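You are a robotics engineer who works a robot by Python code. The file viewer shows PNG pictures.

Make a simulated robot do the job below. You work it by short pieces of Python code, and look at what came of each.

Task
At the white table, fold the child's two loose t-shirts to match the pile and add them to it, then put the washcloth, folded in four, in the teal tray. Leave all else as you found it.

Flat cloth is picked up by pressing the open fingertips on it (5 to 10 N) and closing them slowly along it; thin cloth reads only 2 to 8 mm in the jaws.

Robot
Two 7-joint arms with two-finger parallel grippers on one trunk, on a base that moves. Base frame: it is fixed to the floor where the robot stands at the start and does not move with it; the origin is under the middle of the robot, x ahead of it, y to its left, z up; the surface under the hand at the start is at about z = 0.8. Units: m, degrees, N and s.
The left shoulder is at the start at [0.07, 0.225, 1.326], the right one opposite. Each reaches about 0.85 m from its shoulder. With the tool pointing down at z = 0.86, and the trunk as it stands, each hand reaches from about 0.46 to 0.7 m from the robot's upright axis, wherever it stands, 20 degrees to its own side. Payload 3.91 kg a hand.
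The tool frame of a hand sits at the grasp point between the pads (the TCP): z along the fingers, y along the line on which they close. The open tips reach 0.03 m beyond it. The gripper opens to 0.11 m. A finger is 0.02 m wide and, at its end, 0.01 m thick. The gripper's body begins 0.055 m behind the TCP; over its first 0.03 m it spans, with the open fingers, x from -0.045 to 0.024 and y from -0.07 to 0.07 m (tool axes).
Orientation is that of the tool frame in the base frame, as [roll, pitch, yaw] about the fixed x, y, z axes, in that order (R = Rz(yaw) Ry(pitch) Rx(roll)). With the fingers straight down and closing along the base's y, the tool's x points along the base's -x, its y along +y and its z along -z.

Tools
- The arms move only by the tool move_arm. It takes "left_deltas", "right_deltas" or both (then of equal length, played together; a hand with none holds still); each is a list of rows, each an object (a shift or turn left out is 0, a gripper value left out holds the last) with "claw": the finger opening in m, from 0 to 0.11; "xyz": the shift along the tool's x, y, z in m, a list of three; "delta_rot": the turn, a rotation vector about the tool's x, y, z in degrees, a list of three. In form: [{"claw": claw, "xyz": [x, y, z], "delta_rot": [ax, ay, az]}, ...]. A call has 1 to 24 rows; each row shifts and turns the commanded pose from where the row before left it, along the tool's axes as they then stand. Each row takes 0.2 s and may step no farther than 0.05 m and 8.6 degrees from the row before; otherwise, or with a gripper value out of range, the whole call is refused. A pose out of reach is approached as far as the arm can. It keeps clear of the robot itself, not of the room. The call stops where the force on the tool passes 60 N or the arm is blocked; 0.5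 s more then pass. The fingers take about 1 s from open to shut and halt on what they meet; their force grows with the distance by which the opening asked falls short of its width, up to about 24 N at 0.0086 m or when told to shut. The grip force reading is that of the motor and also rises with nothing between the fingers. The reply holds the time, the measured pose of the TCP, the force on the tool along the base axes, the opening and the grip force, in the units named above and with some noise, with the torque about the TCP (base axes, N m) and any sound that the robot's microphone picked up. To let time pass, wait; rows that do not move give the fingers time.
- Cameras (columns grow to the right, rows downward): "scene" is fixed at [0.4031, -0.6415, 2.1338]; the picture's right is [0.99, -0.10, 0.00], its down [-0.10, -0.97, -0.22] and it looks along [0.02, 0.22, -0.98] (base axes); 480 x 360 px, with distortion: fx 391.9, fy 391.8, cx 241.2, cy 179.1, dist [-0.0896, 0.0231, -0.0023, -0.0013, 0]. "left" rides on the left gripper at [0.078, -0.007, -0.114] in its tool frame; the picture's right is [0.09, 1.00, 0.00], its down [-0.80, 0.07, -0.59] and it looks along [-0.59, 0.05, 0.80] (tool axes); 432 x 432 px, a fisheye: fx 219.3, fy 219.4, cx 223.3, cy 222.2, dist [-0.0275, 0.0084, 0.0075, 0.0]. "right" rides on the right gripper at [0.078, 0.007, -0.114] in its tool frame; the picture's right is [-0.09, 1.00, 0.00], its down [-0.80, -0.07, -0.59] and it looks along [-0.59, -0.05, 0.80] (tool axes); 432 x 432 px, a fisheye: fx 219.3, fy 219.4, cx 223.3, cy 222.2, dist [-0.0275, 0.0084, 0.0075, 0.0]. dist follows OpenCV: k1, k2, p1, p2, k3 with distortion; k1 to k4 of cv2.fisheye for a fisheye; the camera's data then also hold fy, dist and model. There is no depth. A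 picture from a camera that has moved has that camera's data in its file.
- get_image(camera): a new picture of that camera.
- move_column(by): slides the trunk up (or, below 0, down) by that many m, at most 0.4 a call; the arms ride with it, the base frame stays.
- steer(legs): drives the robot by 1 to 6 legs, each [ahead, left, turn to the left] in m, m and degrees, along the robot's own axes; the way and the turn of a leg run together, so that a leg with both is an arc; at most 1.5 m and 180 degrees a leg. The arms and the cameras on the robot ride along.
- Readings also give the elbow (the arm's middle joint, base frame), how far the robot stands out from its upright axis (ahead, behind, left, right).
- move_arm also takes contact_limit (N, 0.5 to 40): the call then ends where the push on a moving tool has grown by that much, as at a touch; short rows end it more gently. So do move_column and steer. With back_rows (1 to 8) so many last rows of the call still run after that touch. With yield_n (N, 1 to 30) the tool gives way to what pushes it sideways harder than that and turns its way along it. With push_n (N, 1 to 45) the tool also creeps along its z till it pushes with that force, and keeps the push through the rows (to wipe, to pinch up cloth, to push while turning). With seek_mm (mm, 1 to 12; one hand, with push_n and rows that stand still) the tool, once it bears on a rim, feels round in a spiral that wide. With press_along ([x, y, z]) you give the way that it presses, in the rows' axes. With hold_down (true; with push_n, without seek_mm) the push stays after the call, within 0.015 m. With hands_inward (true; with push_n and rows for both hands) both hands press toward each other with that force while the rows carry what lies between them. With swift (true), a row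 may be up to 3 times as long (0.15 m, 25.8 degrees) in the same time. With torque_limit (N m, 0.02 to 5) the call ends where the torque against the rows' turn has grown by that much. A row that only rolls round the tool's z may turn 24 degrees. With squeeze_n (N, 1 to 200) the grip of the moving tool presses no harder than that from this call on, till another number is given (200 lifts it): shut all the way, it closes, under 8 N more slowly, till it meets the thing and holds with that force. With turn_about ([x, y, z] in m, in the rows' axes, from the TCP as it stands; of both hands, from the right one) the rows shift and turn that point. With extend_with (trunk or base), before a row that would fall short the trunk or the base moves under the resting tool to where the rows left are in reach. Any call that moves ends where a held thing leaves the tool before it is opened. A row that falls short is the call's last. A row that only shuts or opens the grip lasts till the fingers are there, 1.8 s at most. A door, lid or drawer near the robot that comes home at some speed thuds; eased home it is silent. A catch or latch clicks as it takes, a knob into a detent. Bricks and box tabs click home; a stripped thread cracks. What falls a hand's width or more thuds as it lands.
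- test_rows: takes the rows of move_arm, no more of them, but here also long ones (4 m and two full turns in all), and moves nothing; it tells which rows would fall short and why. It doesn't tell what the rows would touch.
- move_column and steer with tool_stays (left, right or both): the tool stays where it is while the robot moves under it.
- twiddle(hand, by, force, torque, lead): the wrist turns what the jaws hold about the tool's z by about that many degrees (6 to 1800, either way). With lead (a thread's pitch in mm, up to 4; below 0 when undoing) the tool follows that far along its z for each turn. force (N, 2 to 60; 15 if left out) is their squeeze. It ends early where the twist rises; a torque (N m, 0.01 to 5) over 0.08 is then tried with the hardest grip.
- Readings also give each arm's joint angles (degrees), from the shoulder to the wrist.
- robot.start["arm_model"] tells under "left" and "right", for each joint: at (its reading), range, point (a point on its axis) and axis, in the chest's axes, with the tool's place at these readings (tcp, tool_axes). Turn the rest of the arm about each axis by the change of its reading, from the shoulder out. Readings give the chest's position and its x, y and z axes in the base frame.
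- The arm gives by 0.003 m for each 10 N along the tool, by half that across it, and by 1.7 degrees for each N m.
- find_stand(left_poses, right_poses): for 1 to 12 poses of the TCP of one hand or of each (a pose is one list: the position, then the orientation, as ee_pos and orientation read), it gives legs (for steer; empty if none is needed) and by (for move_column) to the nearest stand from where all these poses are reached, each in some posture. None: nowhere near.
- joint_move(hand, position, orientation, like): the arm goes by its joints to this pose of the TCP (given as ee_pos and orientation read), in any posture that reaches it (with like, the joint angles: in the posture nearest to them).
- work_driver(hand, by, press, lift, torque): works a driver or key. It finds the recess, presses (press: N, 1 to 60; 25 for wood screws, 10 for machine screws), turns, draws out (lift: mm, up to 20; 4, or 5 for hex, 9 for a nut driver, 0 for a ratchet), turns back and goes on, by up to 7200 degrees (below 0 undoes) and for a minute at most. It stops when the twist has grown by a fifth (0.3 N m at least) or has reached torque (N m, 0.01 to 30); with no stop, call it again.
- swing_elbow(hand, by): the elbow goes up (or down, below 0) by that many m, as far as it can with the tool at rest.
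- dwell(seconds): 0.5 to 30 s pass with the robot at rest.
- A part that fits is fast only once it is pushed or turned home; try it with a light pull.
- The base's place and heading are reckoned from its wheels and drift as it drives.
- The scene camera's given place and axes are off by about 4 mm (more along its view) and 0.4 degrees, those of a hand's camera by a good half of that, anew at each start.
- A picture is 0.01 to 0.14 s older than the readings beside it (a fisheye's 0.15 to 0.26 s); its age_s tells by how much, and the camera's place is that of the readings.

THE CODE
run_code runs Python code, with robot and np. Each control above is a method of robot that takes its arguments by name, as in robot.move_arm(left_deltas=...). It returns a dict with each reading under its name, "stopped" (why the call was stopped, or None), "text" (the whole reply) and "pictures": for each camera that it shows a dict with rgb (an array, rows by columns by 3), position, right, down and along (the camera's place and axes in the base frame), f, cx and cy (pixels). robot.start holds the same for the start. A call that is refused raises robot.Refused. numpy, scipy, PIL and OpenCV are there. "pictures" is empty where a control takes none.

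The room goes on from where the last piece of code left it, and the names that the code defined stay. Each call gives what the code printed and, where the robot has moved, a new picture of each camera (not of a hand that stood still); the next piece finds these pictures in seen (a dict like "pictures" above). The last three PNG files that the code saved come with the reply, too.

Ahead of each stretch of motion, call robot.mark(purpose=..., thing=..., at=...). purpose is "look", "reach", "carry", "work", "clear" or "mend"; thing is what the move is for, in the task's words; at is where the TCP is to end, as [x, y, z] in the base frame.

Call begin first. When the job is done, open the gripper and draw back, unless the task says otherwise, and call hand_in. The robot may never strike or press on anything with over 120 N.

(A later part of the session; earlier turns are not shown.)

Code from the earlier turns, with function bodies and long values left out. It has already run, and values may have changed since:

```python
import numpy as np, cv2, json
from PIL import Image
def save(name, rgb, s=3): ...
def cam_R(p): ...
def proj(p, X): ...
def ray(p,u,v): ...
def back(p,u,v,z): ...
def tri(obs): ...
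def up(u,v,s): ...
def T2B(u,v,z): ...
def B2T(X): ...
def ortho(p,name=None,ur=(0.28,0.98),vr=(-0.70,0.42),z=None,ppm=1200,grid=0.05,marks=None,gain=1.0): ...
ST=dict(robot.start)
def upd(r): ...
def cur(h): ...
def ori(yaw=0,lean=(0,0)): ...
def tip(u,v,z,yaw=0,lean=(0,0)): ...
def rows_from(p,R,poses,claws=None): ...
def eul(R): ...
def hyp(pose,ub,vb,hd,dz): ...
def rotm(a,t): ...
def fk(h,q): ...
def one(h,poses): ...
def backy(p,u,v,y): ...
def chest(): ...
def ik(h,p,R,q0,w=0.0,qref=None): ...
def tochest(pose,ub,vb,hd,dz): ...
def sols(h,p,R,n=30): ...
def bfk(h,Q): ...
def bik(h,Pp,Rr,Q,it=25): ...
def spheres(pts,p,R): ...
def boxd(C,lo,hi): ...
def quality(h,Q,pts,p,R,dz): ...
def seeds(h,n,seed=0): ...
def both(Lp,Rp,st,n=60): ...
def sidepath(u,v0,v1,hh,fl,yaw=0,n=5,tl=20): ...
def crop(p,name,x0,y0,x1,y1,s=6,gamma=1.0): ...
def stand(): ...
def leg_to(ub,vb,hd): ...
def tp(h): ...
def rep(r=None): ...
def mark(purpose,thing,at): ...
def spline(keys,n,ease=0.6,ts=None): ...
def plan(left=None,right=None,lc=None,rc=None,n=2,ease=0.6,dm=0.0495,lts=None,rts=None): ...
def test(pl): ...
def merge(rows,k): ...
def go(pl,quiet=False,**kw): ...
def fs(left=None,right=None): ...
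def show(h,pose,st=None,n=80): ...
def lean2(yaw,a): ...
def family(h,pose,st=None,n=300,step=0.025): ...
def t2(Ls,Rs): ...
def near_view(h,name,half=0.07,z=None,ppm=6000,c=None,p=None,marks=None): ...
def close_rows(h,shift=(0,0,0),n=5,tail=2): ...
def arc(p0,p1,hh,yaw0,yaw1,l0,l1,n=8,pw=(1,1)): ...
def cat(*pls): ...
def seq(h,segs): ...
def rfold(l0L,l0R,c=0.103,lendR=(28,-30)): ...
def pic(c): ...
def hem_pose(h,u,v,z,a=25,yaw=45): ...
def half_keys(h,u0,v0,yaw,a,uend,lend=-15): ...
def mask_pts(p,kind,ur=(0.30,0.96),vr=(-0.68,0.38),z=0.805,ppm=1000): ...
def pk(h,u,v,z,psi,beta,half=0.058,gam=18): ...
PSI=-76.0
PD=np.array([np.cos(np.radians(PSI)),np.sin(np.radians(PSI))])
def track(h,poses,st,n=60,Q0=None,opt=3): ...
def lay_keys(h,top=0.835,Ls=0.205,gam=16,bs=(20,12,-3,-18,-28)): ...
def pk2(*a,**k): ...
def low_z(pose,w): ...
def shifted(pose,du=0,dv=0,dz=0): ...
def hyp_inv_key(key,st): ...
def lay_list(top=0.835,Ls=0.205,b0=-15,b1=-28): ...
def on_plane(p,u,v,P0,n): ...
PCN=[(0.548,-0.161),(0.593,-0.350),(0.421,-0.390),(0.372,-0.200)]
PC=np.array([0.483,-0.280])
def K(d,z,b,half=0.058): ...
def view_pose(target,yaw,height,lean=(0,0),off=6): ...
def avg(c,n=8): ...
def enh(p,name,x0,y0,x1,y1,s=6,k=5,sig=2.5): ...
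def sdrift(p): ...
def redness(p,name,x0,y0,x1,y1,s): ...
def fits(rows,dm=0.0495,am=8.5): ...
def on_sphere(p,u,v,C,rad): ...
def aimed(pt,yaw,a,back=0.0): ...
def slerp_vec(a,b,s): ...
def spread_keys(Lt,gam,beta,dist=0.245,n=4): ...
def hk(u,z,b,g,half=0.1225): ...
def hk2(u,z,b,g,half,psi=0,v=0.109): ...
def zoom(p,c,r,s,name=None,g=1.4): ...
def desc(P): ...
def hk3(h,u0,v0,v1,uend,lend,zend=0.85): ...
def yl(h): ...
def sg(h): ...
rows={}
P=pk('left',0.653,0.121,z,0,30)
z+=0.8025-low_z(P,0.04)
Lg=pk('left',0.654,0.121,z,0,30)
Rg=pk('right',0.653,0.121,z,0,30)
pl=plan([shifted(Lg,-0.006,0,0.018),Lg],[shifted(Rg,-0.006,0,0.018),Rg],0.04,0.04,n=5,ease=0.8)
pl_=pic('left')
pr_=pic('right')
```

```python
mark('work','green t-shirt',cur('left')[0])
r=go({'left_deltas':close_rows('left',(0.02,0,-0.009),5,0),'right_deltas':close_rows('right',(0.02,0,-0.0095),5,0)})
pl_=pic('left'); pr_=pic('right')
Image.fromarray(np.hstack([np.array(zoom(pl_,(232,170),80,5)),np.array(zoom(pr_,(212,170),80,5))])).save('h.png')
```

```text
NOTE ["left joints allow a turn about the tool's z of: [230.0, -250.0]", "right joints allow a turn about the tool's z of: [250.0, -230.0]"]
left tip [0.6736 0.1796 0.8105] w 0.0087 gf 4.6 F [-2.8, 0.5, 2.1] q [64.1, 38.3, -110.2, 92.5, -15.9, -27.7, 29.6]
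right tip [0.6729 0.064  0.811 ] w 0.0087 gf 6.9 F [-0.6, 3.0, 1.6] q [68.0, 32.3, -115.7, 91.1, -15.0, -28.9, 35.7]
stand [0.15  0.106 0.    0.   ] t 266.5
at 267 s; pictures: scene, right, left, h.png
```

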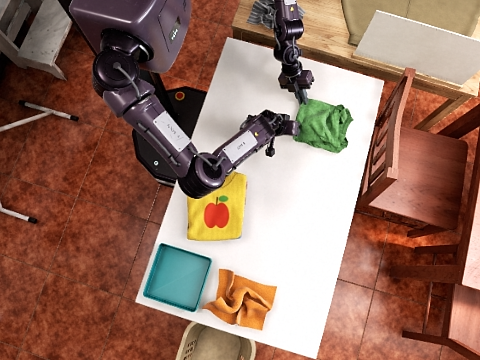

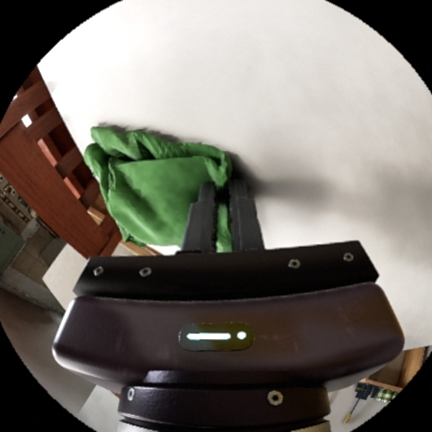

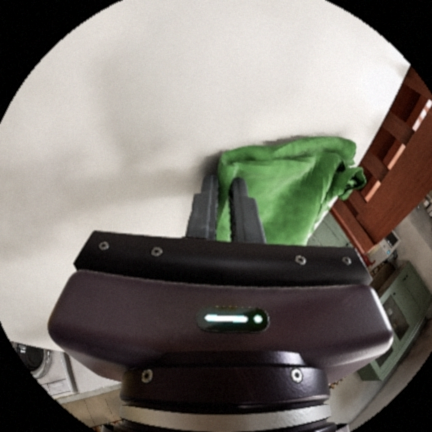

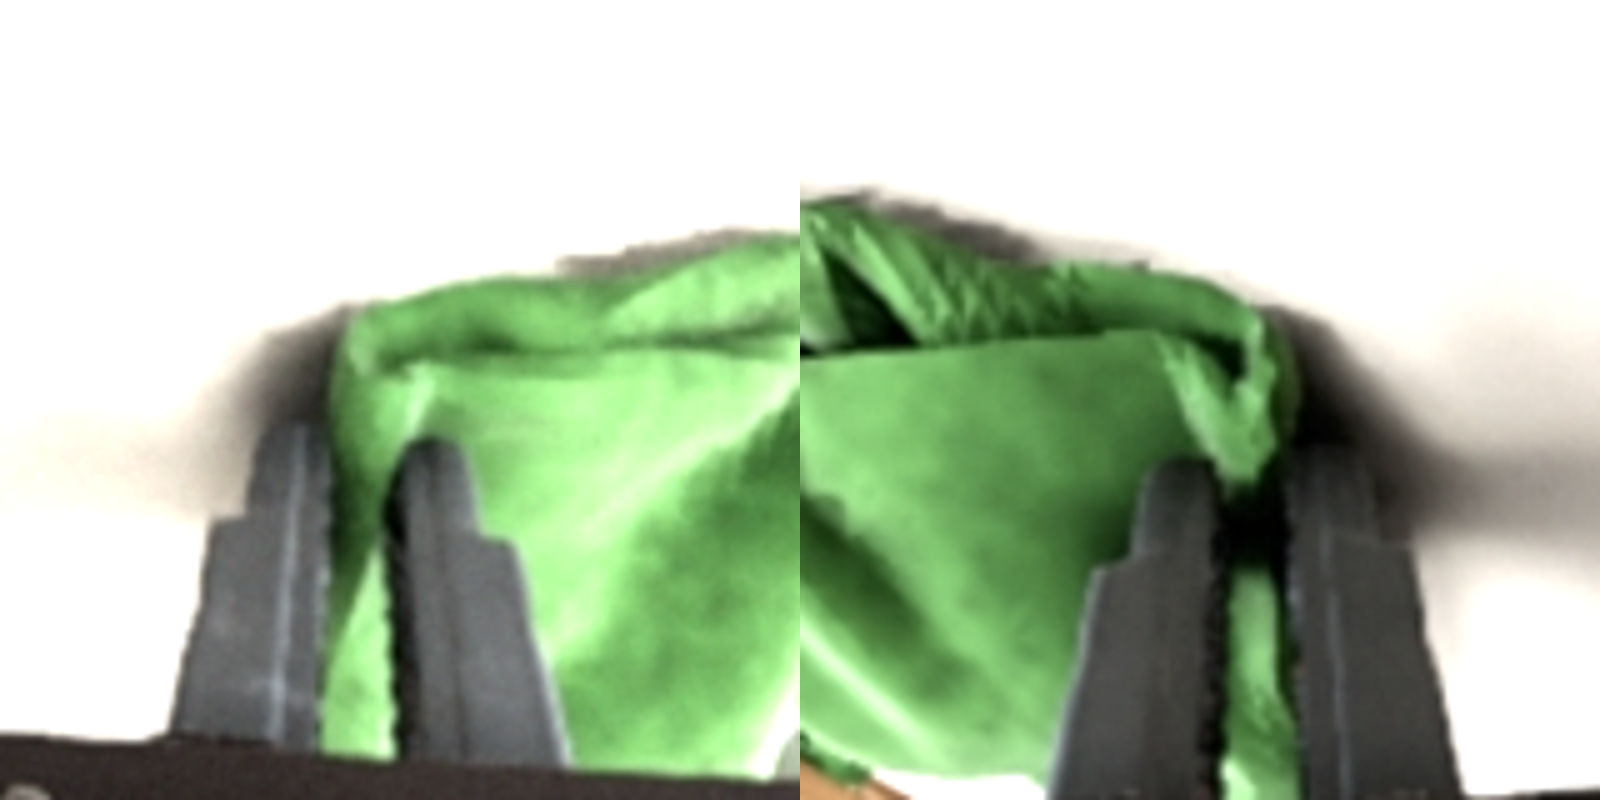

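```python
st=(0.15,-0.125,-45,0)
key=(*(PC+PD*(-0.118)),1.11,PSI,-22)
rel=hyp_inv_key(key,st); print(np.round(rel,3))
lift=[(0.688,0.1215,0.885,0,19),(0.712,0.1215,0.975,0,4),(0.70,0.118,1.06,-3,-8)]
mid=((lift[-1][0]+rel[0])/2,(lift[-1][1]+rel[1])/2,1.10,(rel[3]-3)/2,-15)
keys=lift+[mid,rel]
Ls=[pk('left',*k) for k in keys]; Rs=[pk('right',*k) for k in keys]
print(t2(Ls,Rs))
kz=[(-0.118,1.087,-22),(-0.095,1.055,-23),(-0.04,1.01,-25),(0.03,0.95,-28),(0.086,0.887,-31)]
for d,z,b in kz:
    k=hyp_inv_key((*(PC+PD*d),z,PSI,b),st); Ls.append(pk('left',*k)); Rs.append(pk('right',*k))
print(t2(Ls,Rs))
print(leg_to(0.15,-0.125,-45))
```

```text
[  0.394   0.292   1.11  -31.    -22.   ]
every row is in reach
every row is in reach
[0.09090478017491735, -0.2186768992336112, -45.00000000000001]
at 267 s; pictures: scene
```

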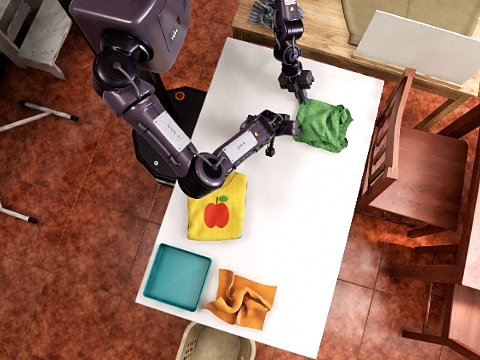

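```python
Ls=[pk('left',*k) for k in keys]; Rs=[pk('right',*k) for k in keys]
pl=plan(Ls,Rs,0.0,0.0,n=23,ease=0.7); print(test(pl))
mark('carry','green t-shirt',Ls[-1][0])
r=go(pl)
pl_=pic('left'); pr_=pic('right')
Image.fromarray(np.hstack([np.array(zoom(pl_,(216,150),150,3,g=1.2)),np.array(zoom(pr_,(216,150),150,3,g=1.2))])).save('h.png')
```

```text
(24, 'every row is in reach')
NOTE ["left joints allow a turn about the tool's z of: [210.0, -130.0]", "right joints allow a turn about the tool's z of: [10.0, -270.0]"]
left tip [0.4236 0.3404 1.1098] w 0.0076 gf 2.5 F [1.2, 2.0, 1.4] q [137.6, 55.1, -133.8, 129.3, -80.7, 44.9, 35.4]
right tip [0.3647 0.2453 1.109 ] w 0.0072 gf 2.8 F [-0.6, 1.1, -1.1] q [94.3, 9.4, -83.3, 127.6, -65.9, 2.4, 155.0]
stand [0.15  0.106 0.    0.001] t 272.5
at 274 s; pictures: scene, right, left, h.png
```

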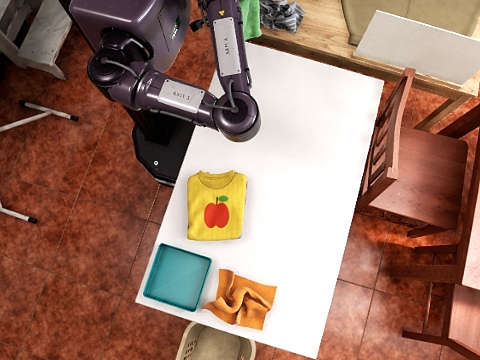

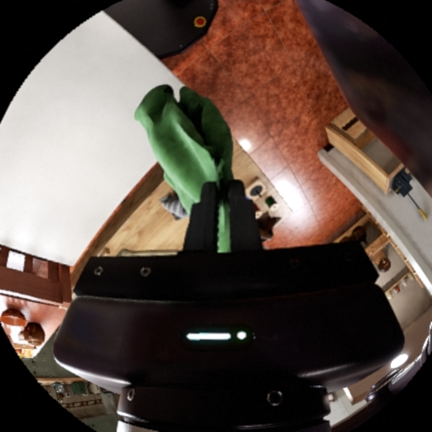

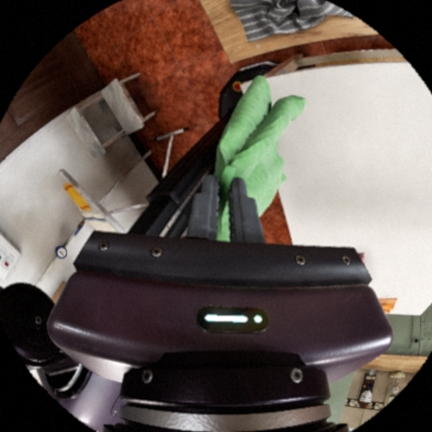

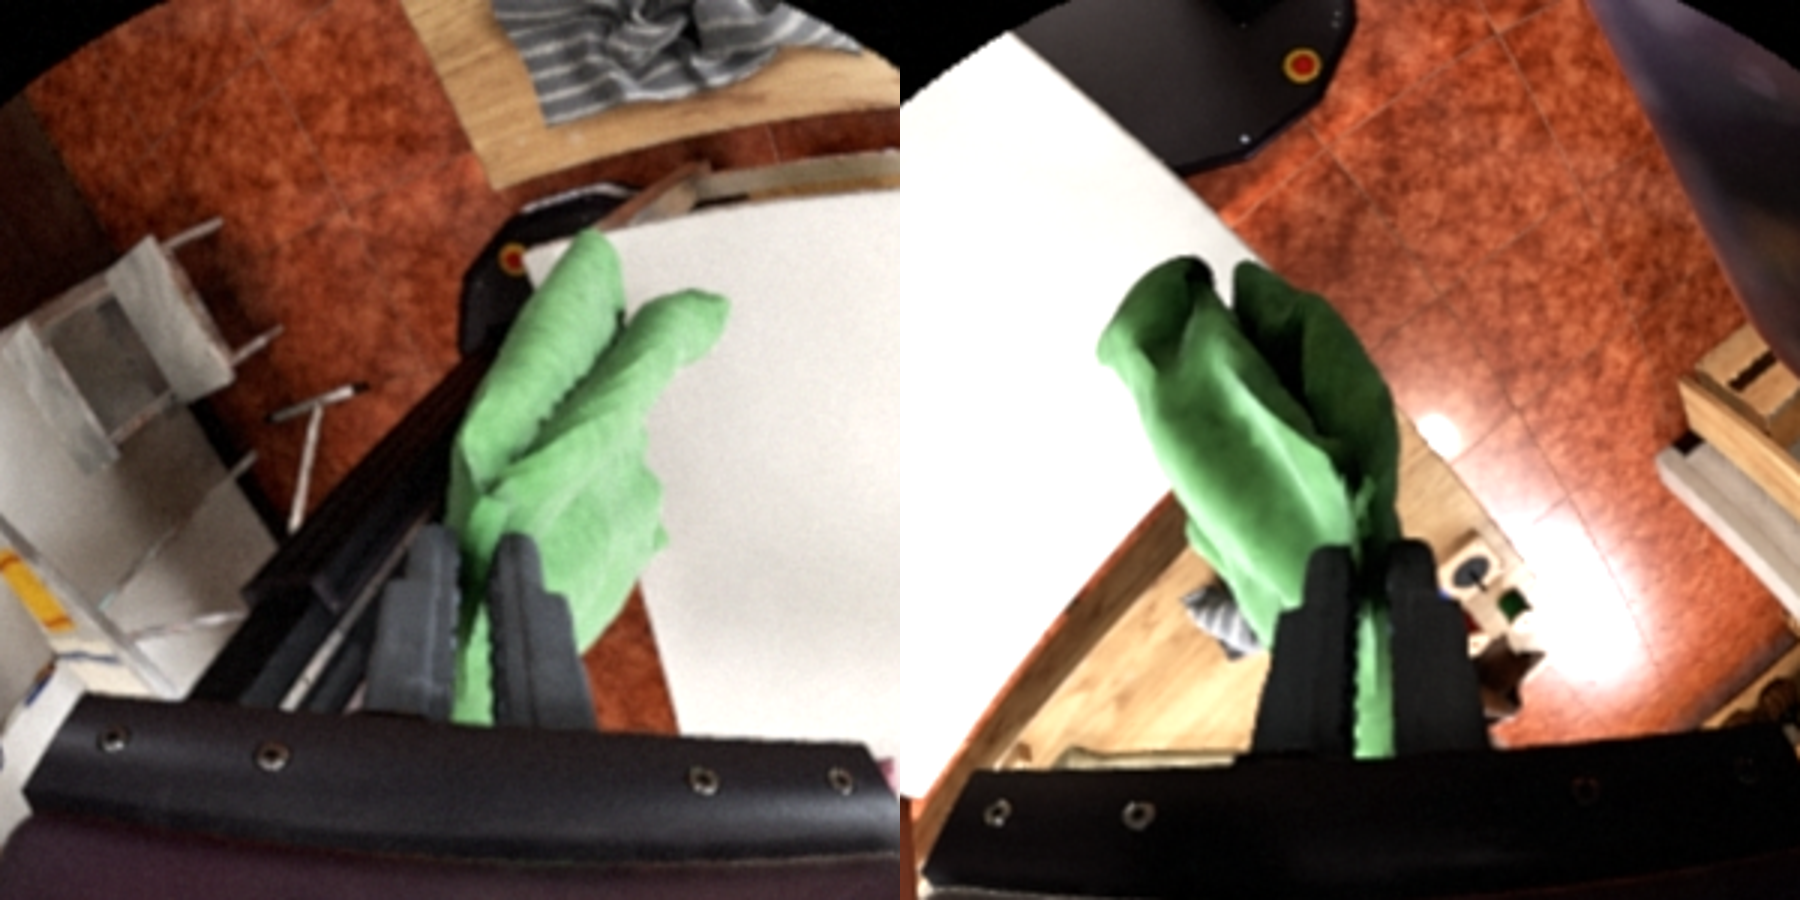

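```python
ps=avg('scene',10); PS_before=ps
ortho(ps,'s.png',ur=(0.32,0.66),vr=(-0.44,-0.10),ppm=2600,grid=0.02,z=0.85,marks=list(PCN)+[PC])
mark('carry','green t-shirt',pk('left',*key)[0])
r=upd(robot.steer(legs=[leg_to(0.15,-0.125,-45)])); rep(r)
pl_=pic('left'); pr_=pic('right')
Image.fromarray(np.hstack([np.array(zoom(pl_,(216,150),150,3,g=1.2)),np.array(zoom(pr_,(216,150),150,3,g=1.2))])).save('h.png')
```

```text
left tip [ 0.5167 -0.1477  1.1105] w 0.0049 gf 23.8 F [2.2, 0.7, 1.6] q [137.4, 54.7, -133.6, 129.1, -80.8, 45.1, 35.2]
right tip [ 0.4082 -0.1742  1.1094] w 0.0068 gf 2.8 F [-0.1, 1.3, -1.2] q [94.3, 9.5, -83.2, 127.5, -66.0, 2.5, 155.0]
stand [ 1.60e-01 -1.23e-01 -4.47e+01  1.00e-03] t 276.9
at 278 s; pictures: scene, right, left, s.png, h.png
```

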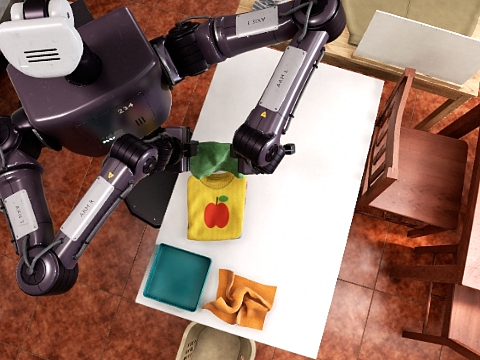

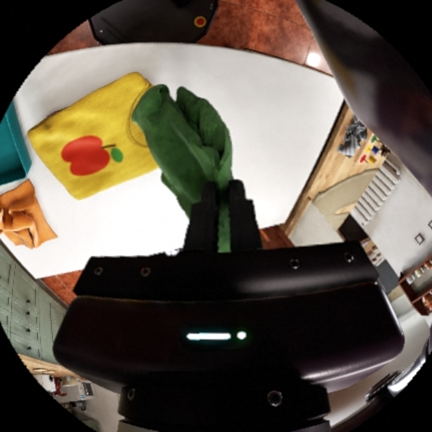

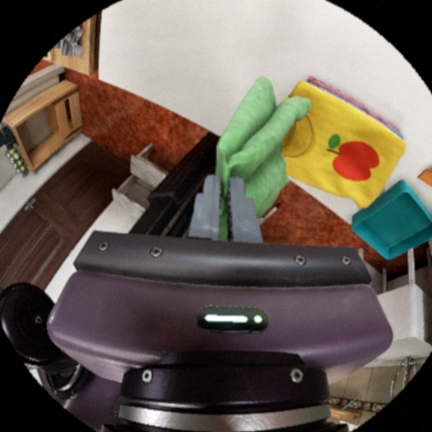

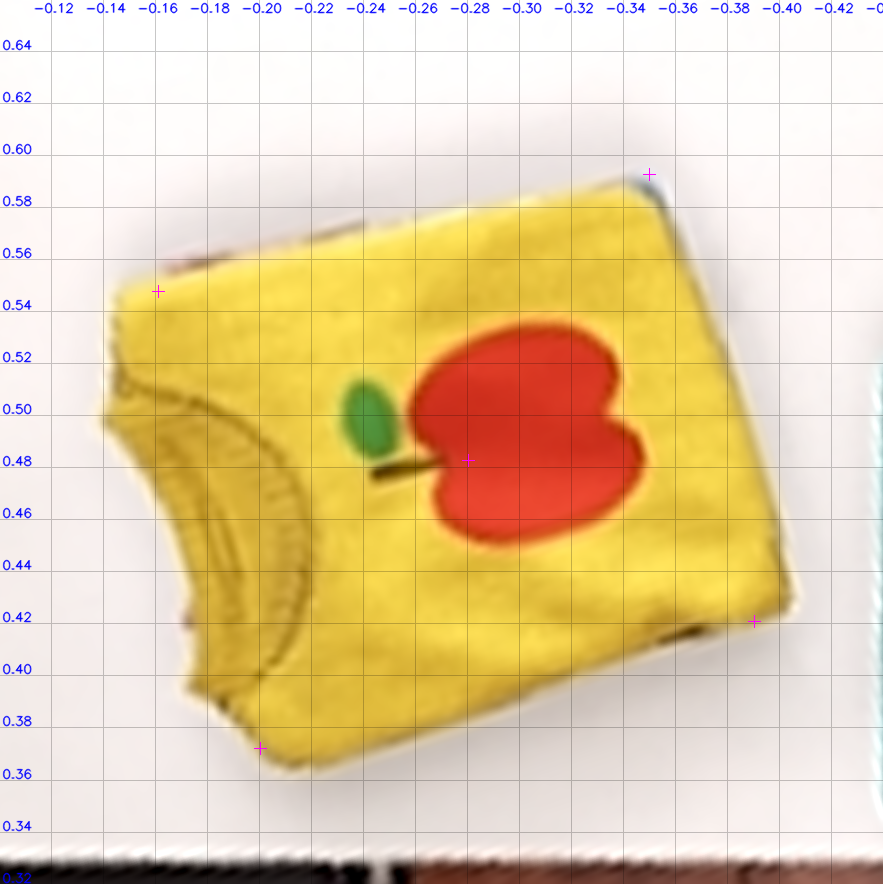

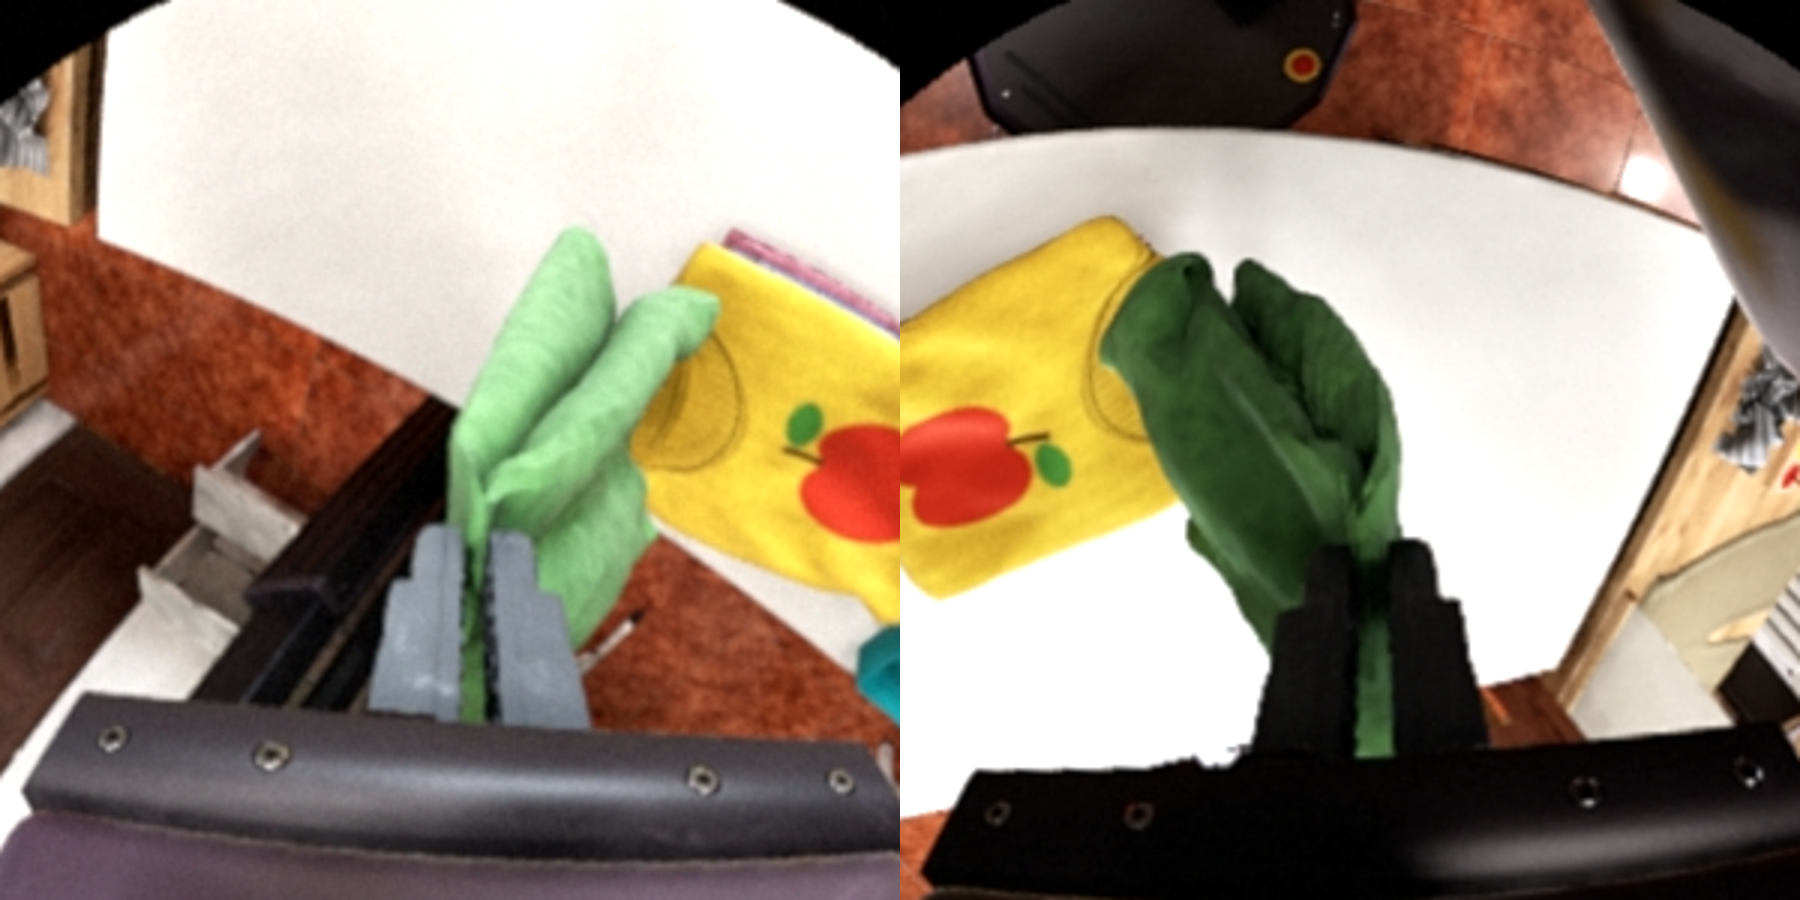

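```python
X,e=tri([(pl_,66+803/3-.5+.17,425/3-.33),(pr_,66+153/3-.33,466/3-.33)]); print(B2T(X),e)
X2,e=tri([(pl_,66+786/3-.33,449/3-.33),(pr_,66+148/3-.33,435/3-.33)]); print(B2T(X2),e)
z=float(X[2])
ortho(pl_,'a.png',ur=(0.32,0.66),vr=(-0.44,-0.10),ppm=2400,grid=0.02,z=0.85,marks=list(PCN)+[PC])
ortho(pr_,'b.png',ur=(0.32,0.66),vr=(-0.44,-0.10),ppm=2400,grid=0.02,z=0.85,marks=list(PCN)+[PC])
ortho(avg('scene',5),'s.png',ur=(0.32,0.66),vr=(-0.44,-0.04),ppm=2400,grid=0.02,z=0.90,marks=list(PCN)+[PC],gain=1.3)
```

```text
[ 0.50082043 -0.25534332  0.87068039] [0.003157752127352155, 0.00315775212735206]
[ 0.48075156 -0.25648208  0.86926047] [0.002208335588206959, 0.002208335588207061]
at 279 s; pictures: a.png, b.png, s.png
```

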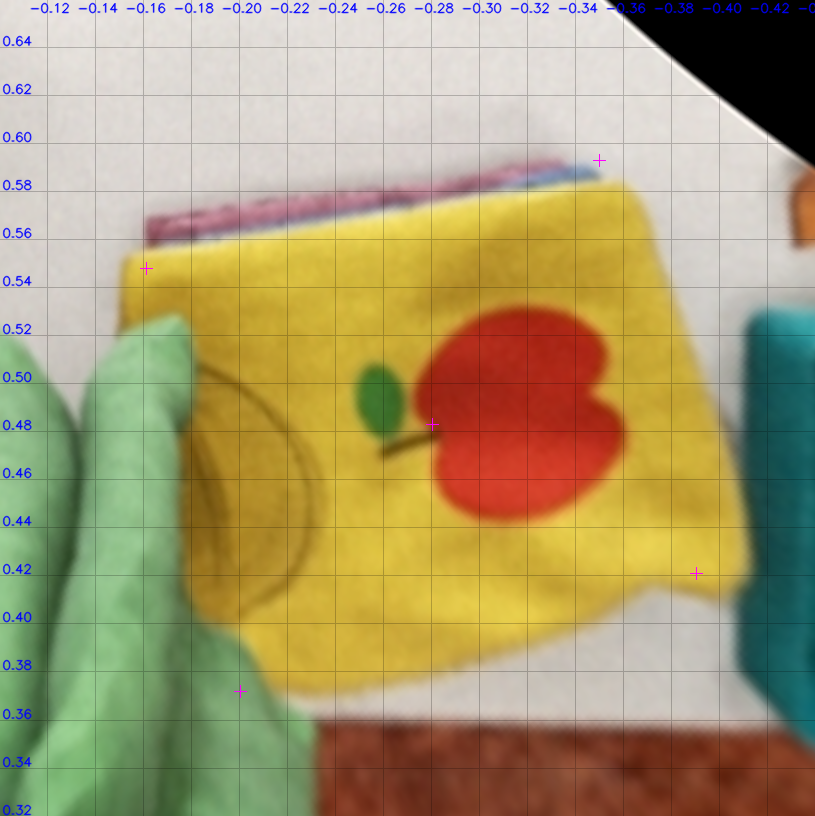

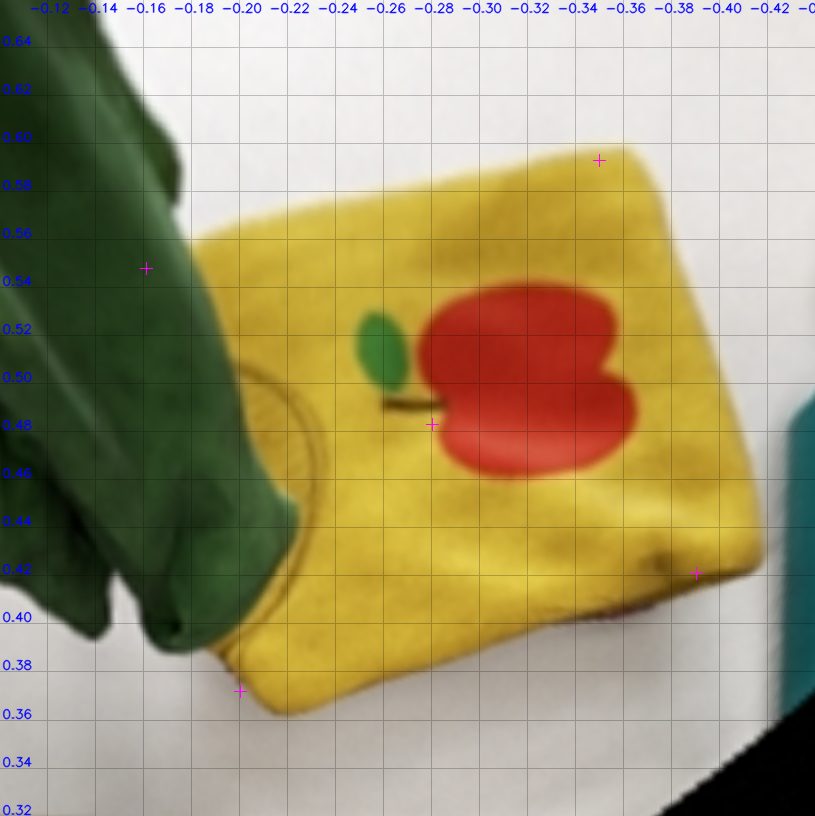

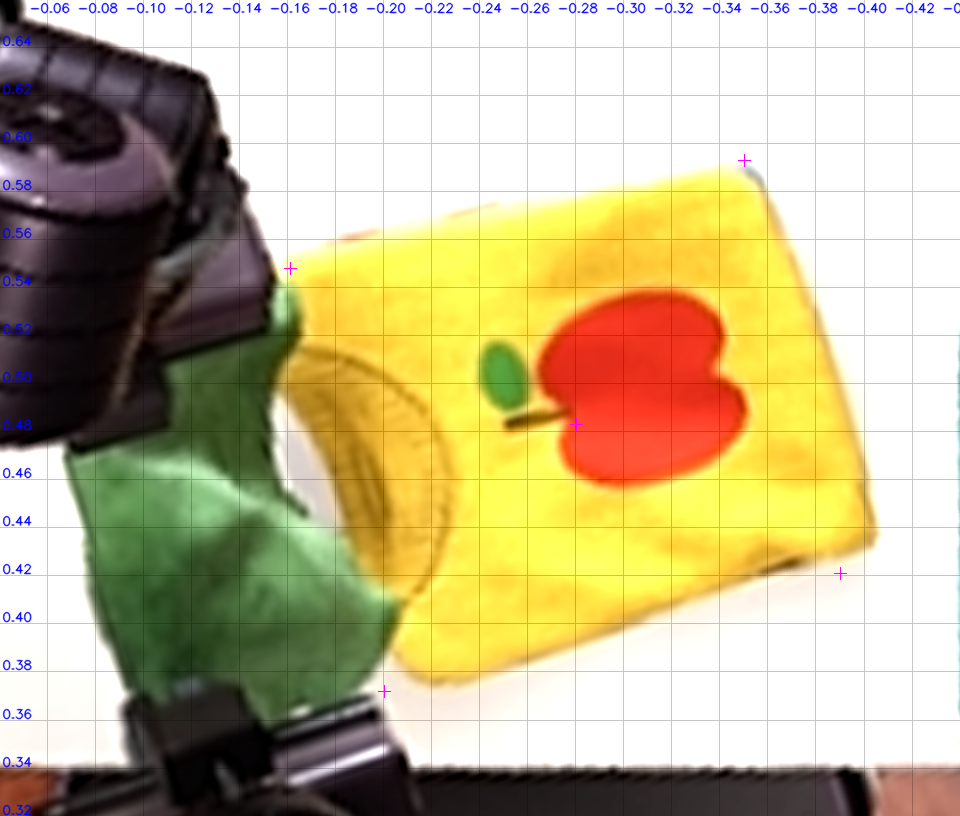

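```python
for a,b in(((284,176.7),(132.7,116.7)),((305,100),(162,174))):
    X,e=tri([(pl_,*a),(pr_,*b)]); T=B2T(X); print(T.round(3),e,'d',(T[:2]-PC)@PD,'lat',(T[:2]-PC)@np.array([-PD[1],PD[0]]))
for h in('left','right'):
    T=tp(h); print(h,'d',(T[:2]-PC)@PD,'lat',(T[:2]-PC)@np.array([-PD[1],PD[0]]))
for z in(0.89,0.91,0.93,0.95):
    for p,uv in((pl_,(257.7,76)),(pr_,(182,86)),(pr_,(163,85))):
        T=B2T(back(p,*uv,z)); print(z,round((T[:2]-PC)@PD,3),round((T[:2]-PC)@np.array([-PD[1],PD[0]]),3),end=' | ')
    print()
```

```text
[ 0.414 -0.22   0.921] [0.0062357906362199905, 0.006235790636219935] d -0.07517008047995298 lat -0.05214466494739151
[ 0.542 -0.177  0.897] [0.004303922834918379, 0.004303922834918138] d -0.08574674154606143 lat 0.08220133862505101
left d -0.12024549137115861 lat 0.06470200613264225
right d -0.1207331769526191 lat -0.0470176217857349
0.89 -0.167 0.095 | 0.89 -0.151 -0.065 | 0.89 -0.124 -0.075 | 
0.91 -0.162 0.1 | 0.91 -0.147 -0.071 | 0.91 -0.121 -0.08 | 
0.93 -0.157 0.106 | 0.93 -0.143 -0.077 | 0.93 -0.119 -0.086 | 
0.95 -0.152 0.111 | 0.95 -0.139 -0.083 | 0.95 -0.117 -0.091 |
at 279 s; pictures: none, as the robot has not moved
```

```python
PC0=PC.copy(); PC=PC0+np.array([0.0,-0.007])
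kz=[(-0.132,1.078,-22),(-0.105,1.05,-23),(-0.042,1.012,-25),(0.03,0.952,-28),(0.084,0.888,-31)]
KK=[K(*k) for k in kz]
pl=plan([k[0] for k in KK],[k[1] for k in KK],0.0,0.0,n=18,ease=0.7); t=test(pl); print(t)
if 'every' in t[1]:
    mark('carry','green t-shirt',KK[-1][0][0])
    r=go(pl)
    pl_=pic('left'); pr_=pic('right')
    Image.fromarray(np.hstack([np.array(zoom(pl_,(216,150),150,3,g=1.2)),np.array(zoom(pr_,(216,150),150,3,g=1.2))])).save('h.png')
    ortho(avg('scene',5),'s.png',ur=(0.32,0.66),vr=(-0.44,-0.08),ppm=2400,grid=0.02,z=0.875,marks=list(PCN)+[PC0],gain=1.1)
```

```text
(18, 'every row is in reach')
NOTE ["left joints allow a turn about the tool's z of: [200.0, -160.0]", "right joints allow a turn about the tool's z of: [90.0, -290.0]"]
left tip [ 0.5604 -0.3536  0.8882] w 0.0049 gf 23.2 F [0.7, 0.6, 2.9] q [89.0, -1.0, -143.8, 52.6, -67.3, 59.2, 22.6]
right tip [ 0.4468 -0.3826  0.8882] w 0.0072 gf 3.8 F [0.2, 2.4, -1.3] q [74.1, 31.1, -105.0, 93.8, -47.6, 13.8, 97.4]
stand [ 1.60e-01 -1.23e-01 -4.47e+01  1.00e-03] t 283.4
at 288 s; pictures: scene, right, left, h.png, s.png
```

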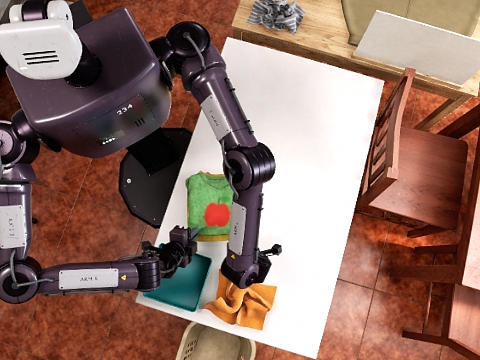

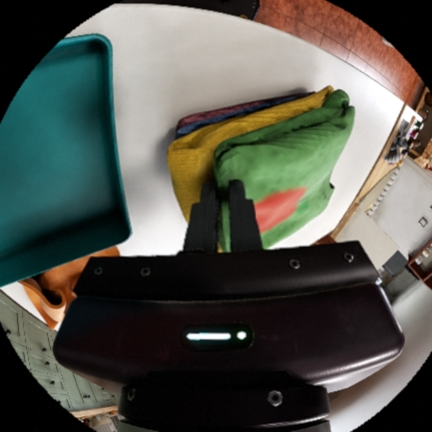

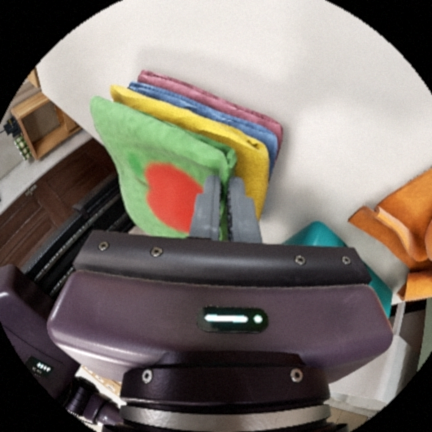

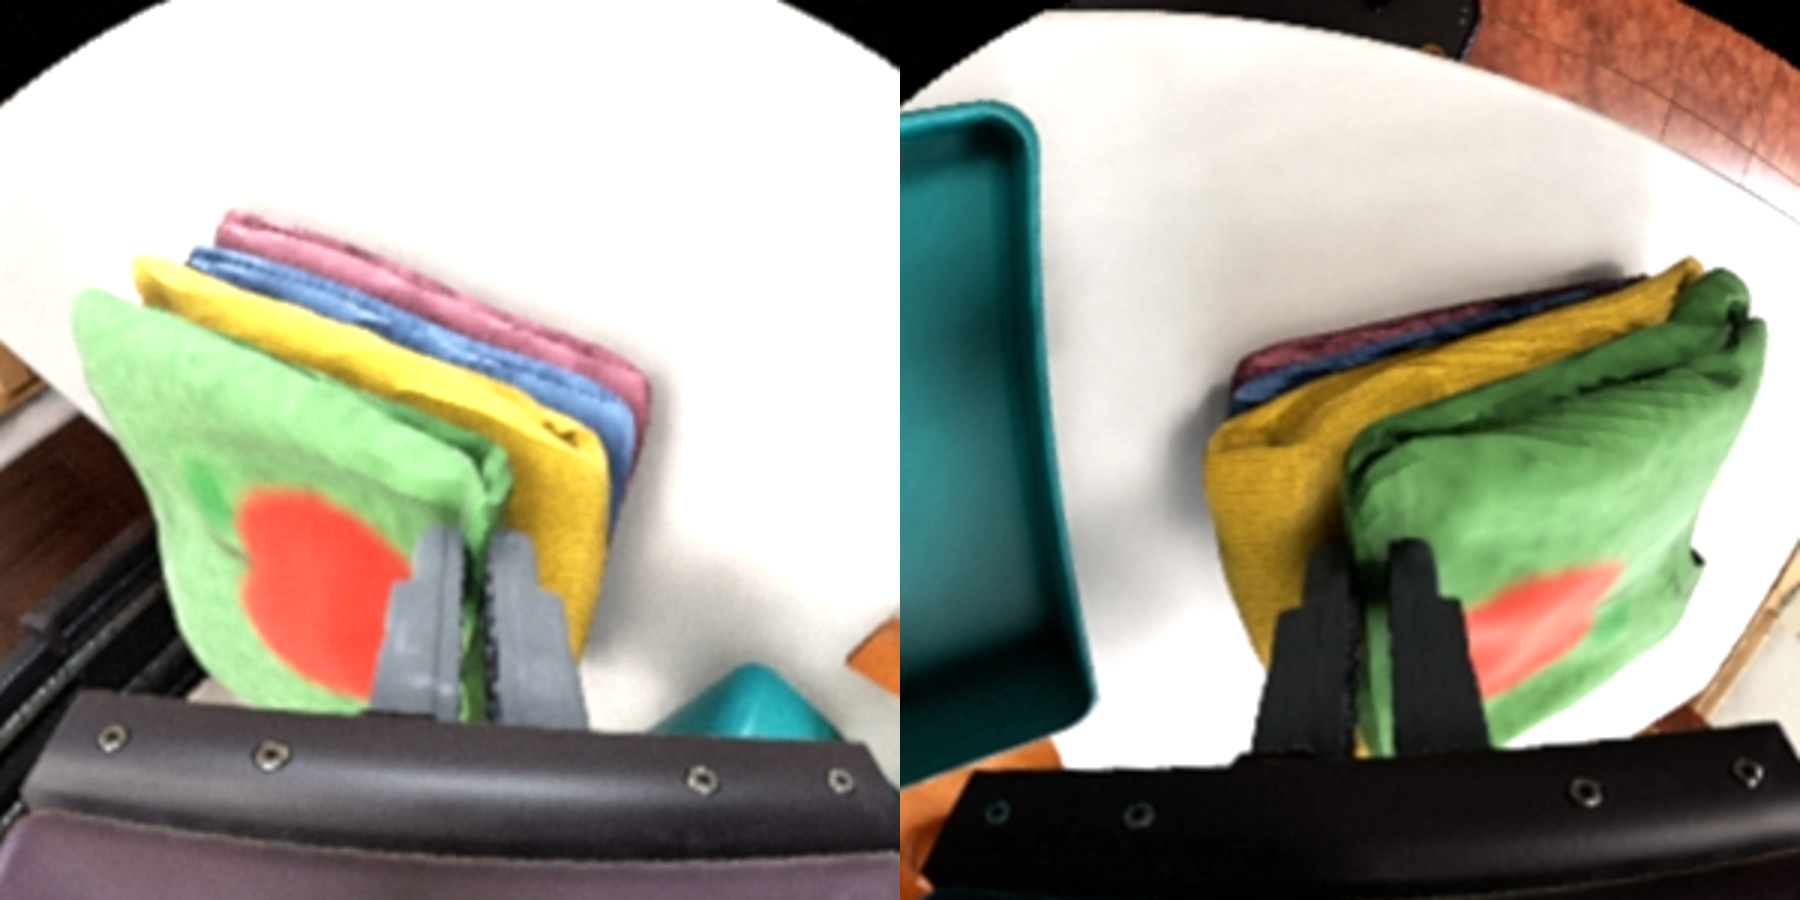

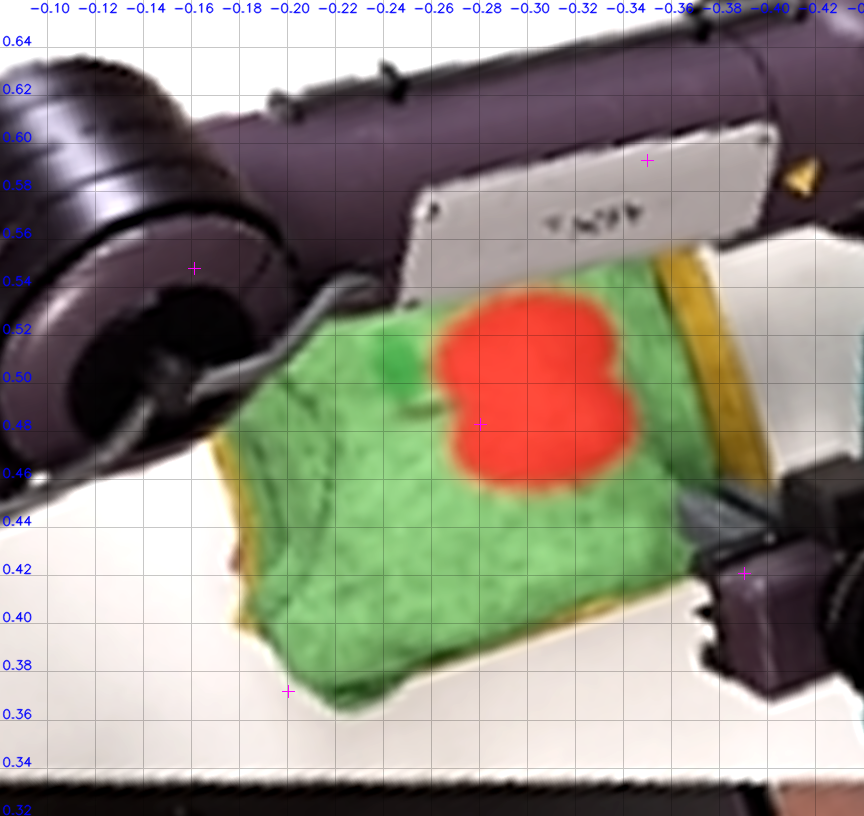

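```python
KA=K(0.093,0.887,-31); KB=K(0.122,0.893,-26); KC=K(0.135,0.95,-12,0.085)
rows={}
for i,h in enumerate(('left','right')):
    rr=seq(h,[([KA[i]],4,0.026,0.5),([KB[i],KC[i]],7,0.028,0.3)])
    w0=ST[h+'_width']
    for j in range(4): rr[j]['claw']=float(w0+(0.026-w0)*(j+1)/4)
    rows[h+'_deltas']=rr; print(fits(rr,0.0495))
t=test(rows); print(t)
if 'every' in t[1]:
    mark('clear','green t-shirt',KC[0][0])
    r=go(rows)
    pl_=avg('left',3); pr_=avg('right',3)
    Image.fromarray(np.hstack([pl_['rgb'],pr_['rgb']])).resize((1728,864),Image.LANCZOS).save('h.png')
    ortho(avg('scene',5),'s.png',ur=(0.32,0.82),vr=(-0.68,-0.08),ppm=1600,grid=0.02,z=0.875,marks=list(PCN)+[PC0],gain=1.1)
```

```text
True
True
(11, 'every row is in reach')
NOTE ["left joints allow a turn about the tool's z of: [210.0, -160.0]", "right joints allow a turn about the tool's z of: [70.0, -290.0]"]
left tip [ 0.5973 -0.3969  0.9505] w 0.0262 gf 0.0 F [1.6, -1.1, 1.0] q [97.8, 16.7, -125.9, 69.1, -64.7, 39.4, 23.2]
right tip [ 0.433  -0.4382  0.95  ] w 0.0285 gf 0.0 F [1.4, 1.6, -1.0] q [85.9, 38.7, -105.0, 109.6, -54.3, -0.6, 101.7]
stand [ 1.60e-01 -1.23e-01 -4.47e+01  1.00e-03] t 295.5
at 296 s; pictures: scene, right, left, h.png, s.png
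```

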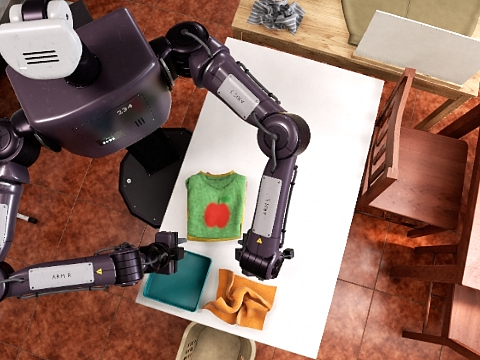

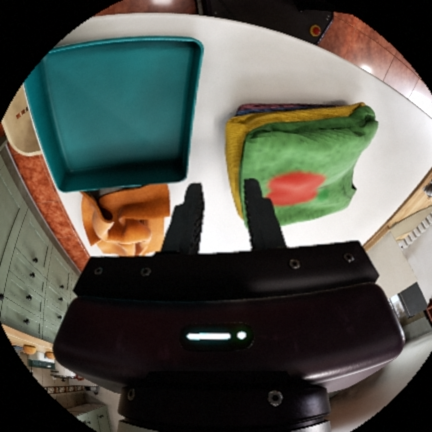

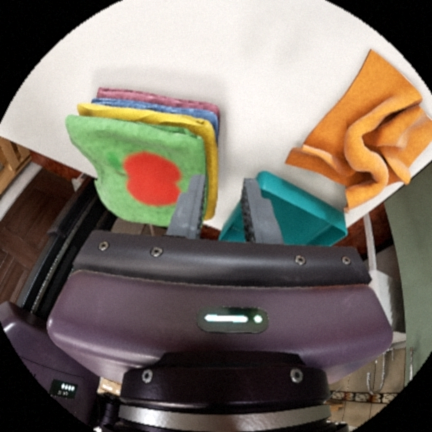

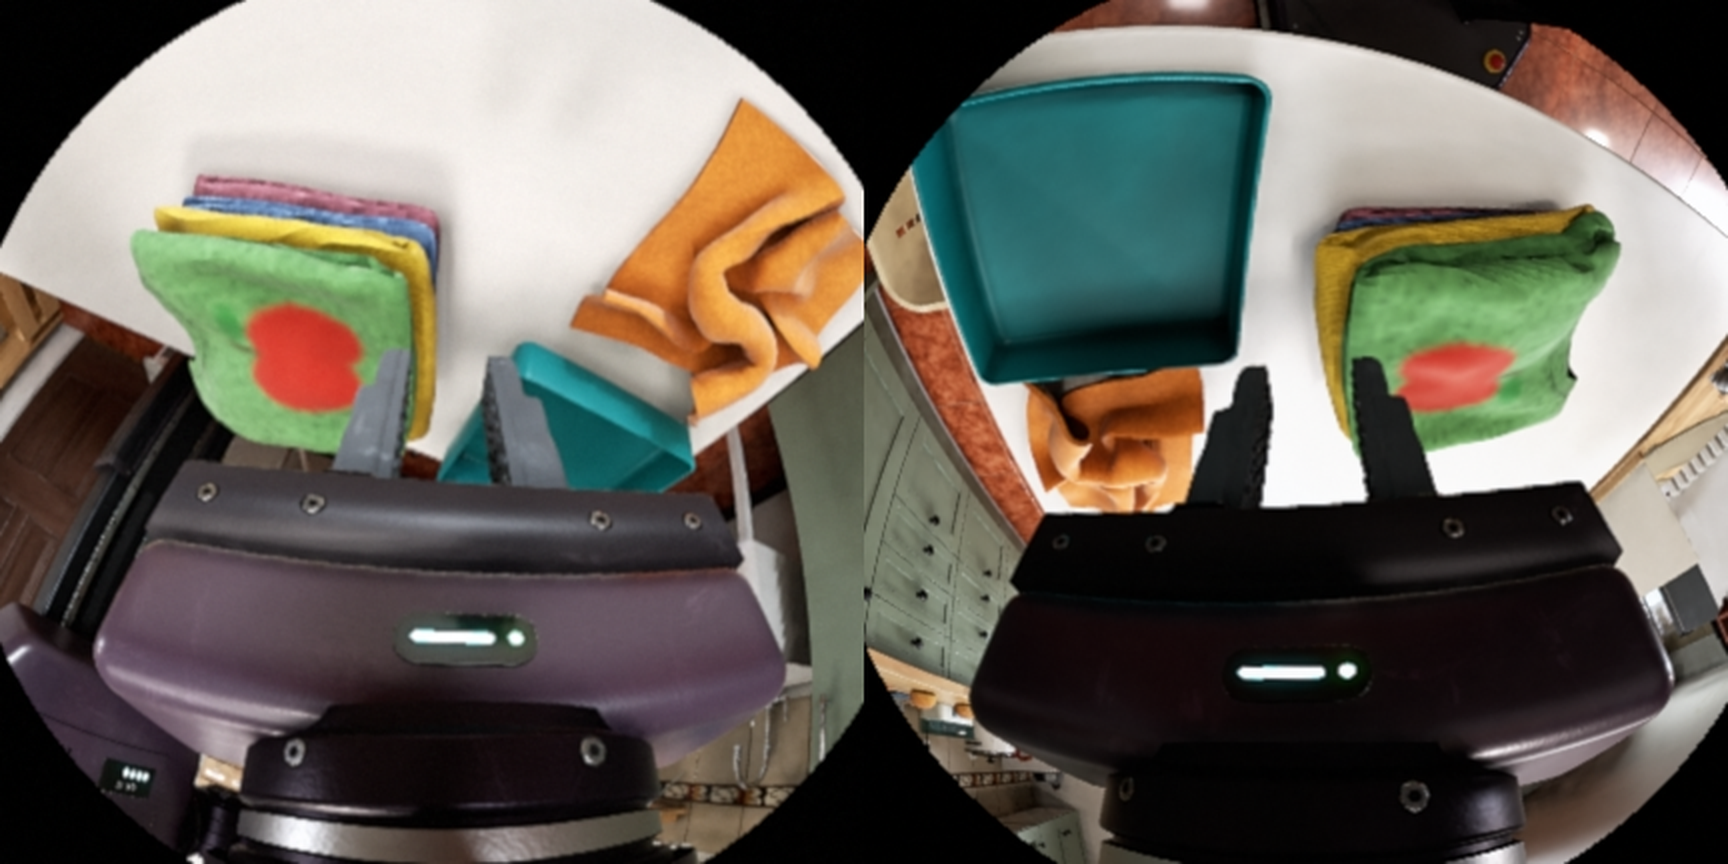

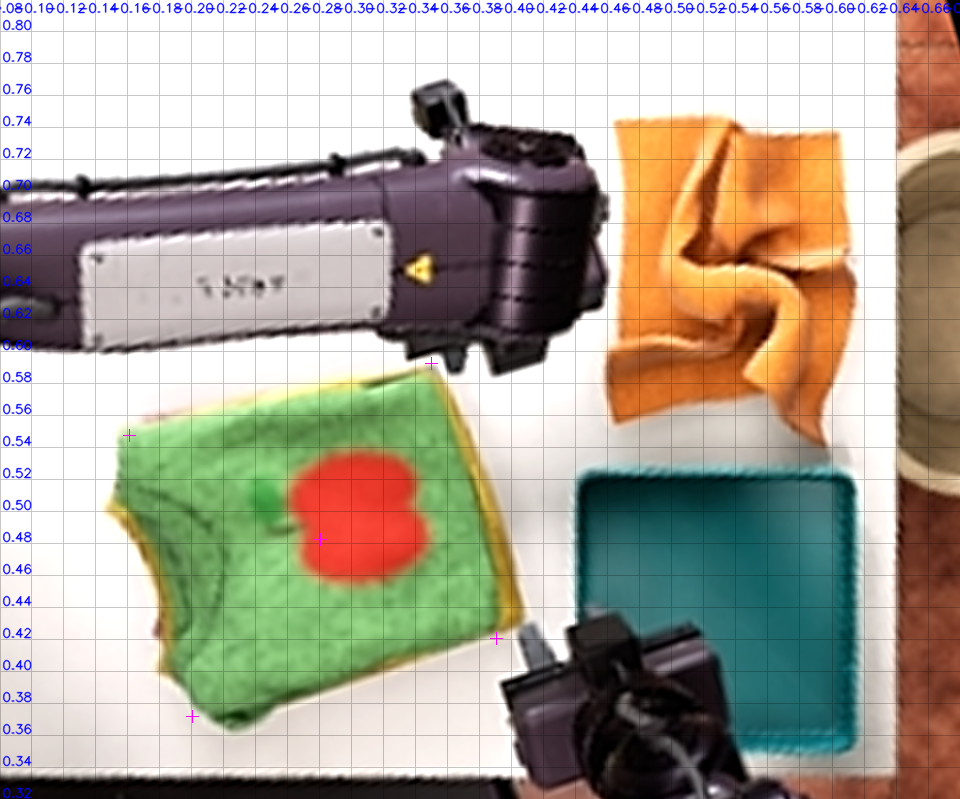

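```python
ps=avg('scene',12); pl_=avg('left',6); pr_=avg('right',6)
ortho(ps,'s.png',ur=(0.50,0.80),vr=(-0.68,-0.40),ppm=3200,grid=0.02,z=0.803,gain=1.0)
ortho(pl_,'a.png',ur=(0.50,0.80),vr=(-0.68,-0.40),ppm=3200,grid=0.02,z=0.803,gain=1.0)
zoom(pl_,(357,130),85,6,'b.png',g=1.1)
```

```text
at 296 s; pictures: s.png, a.png, b.png
```

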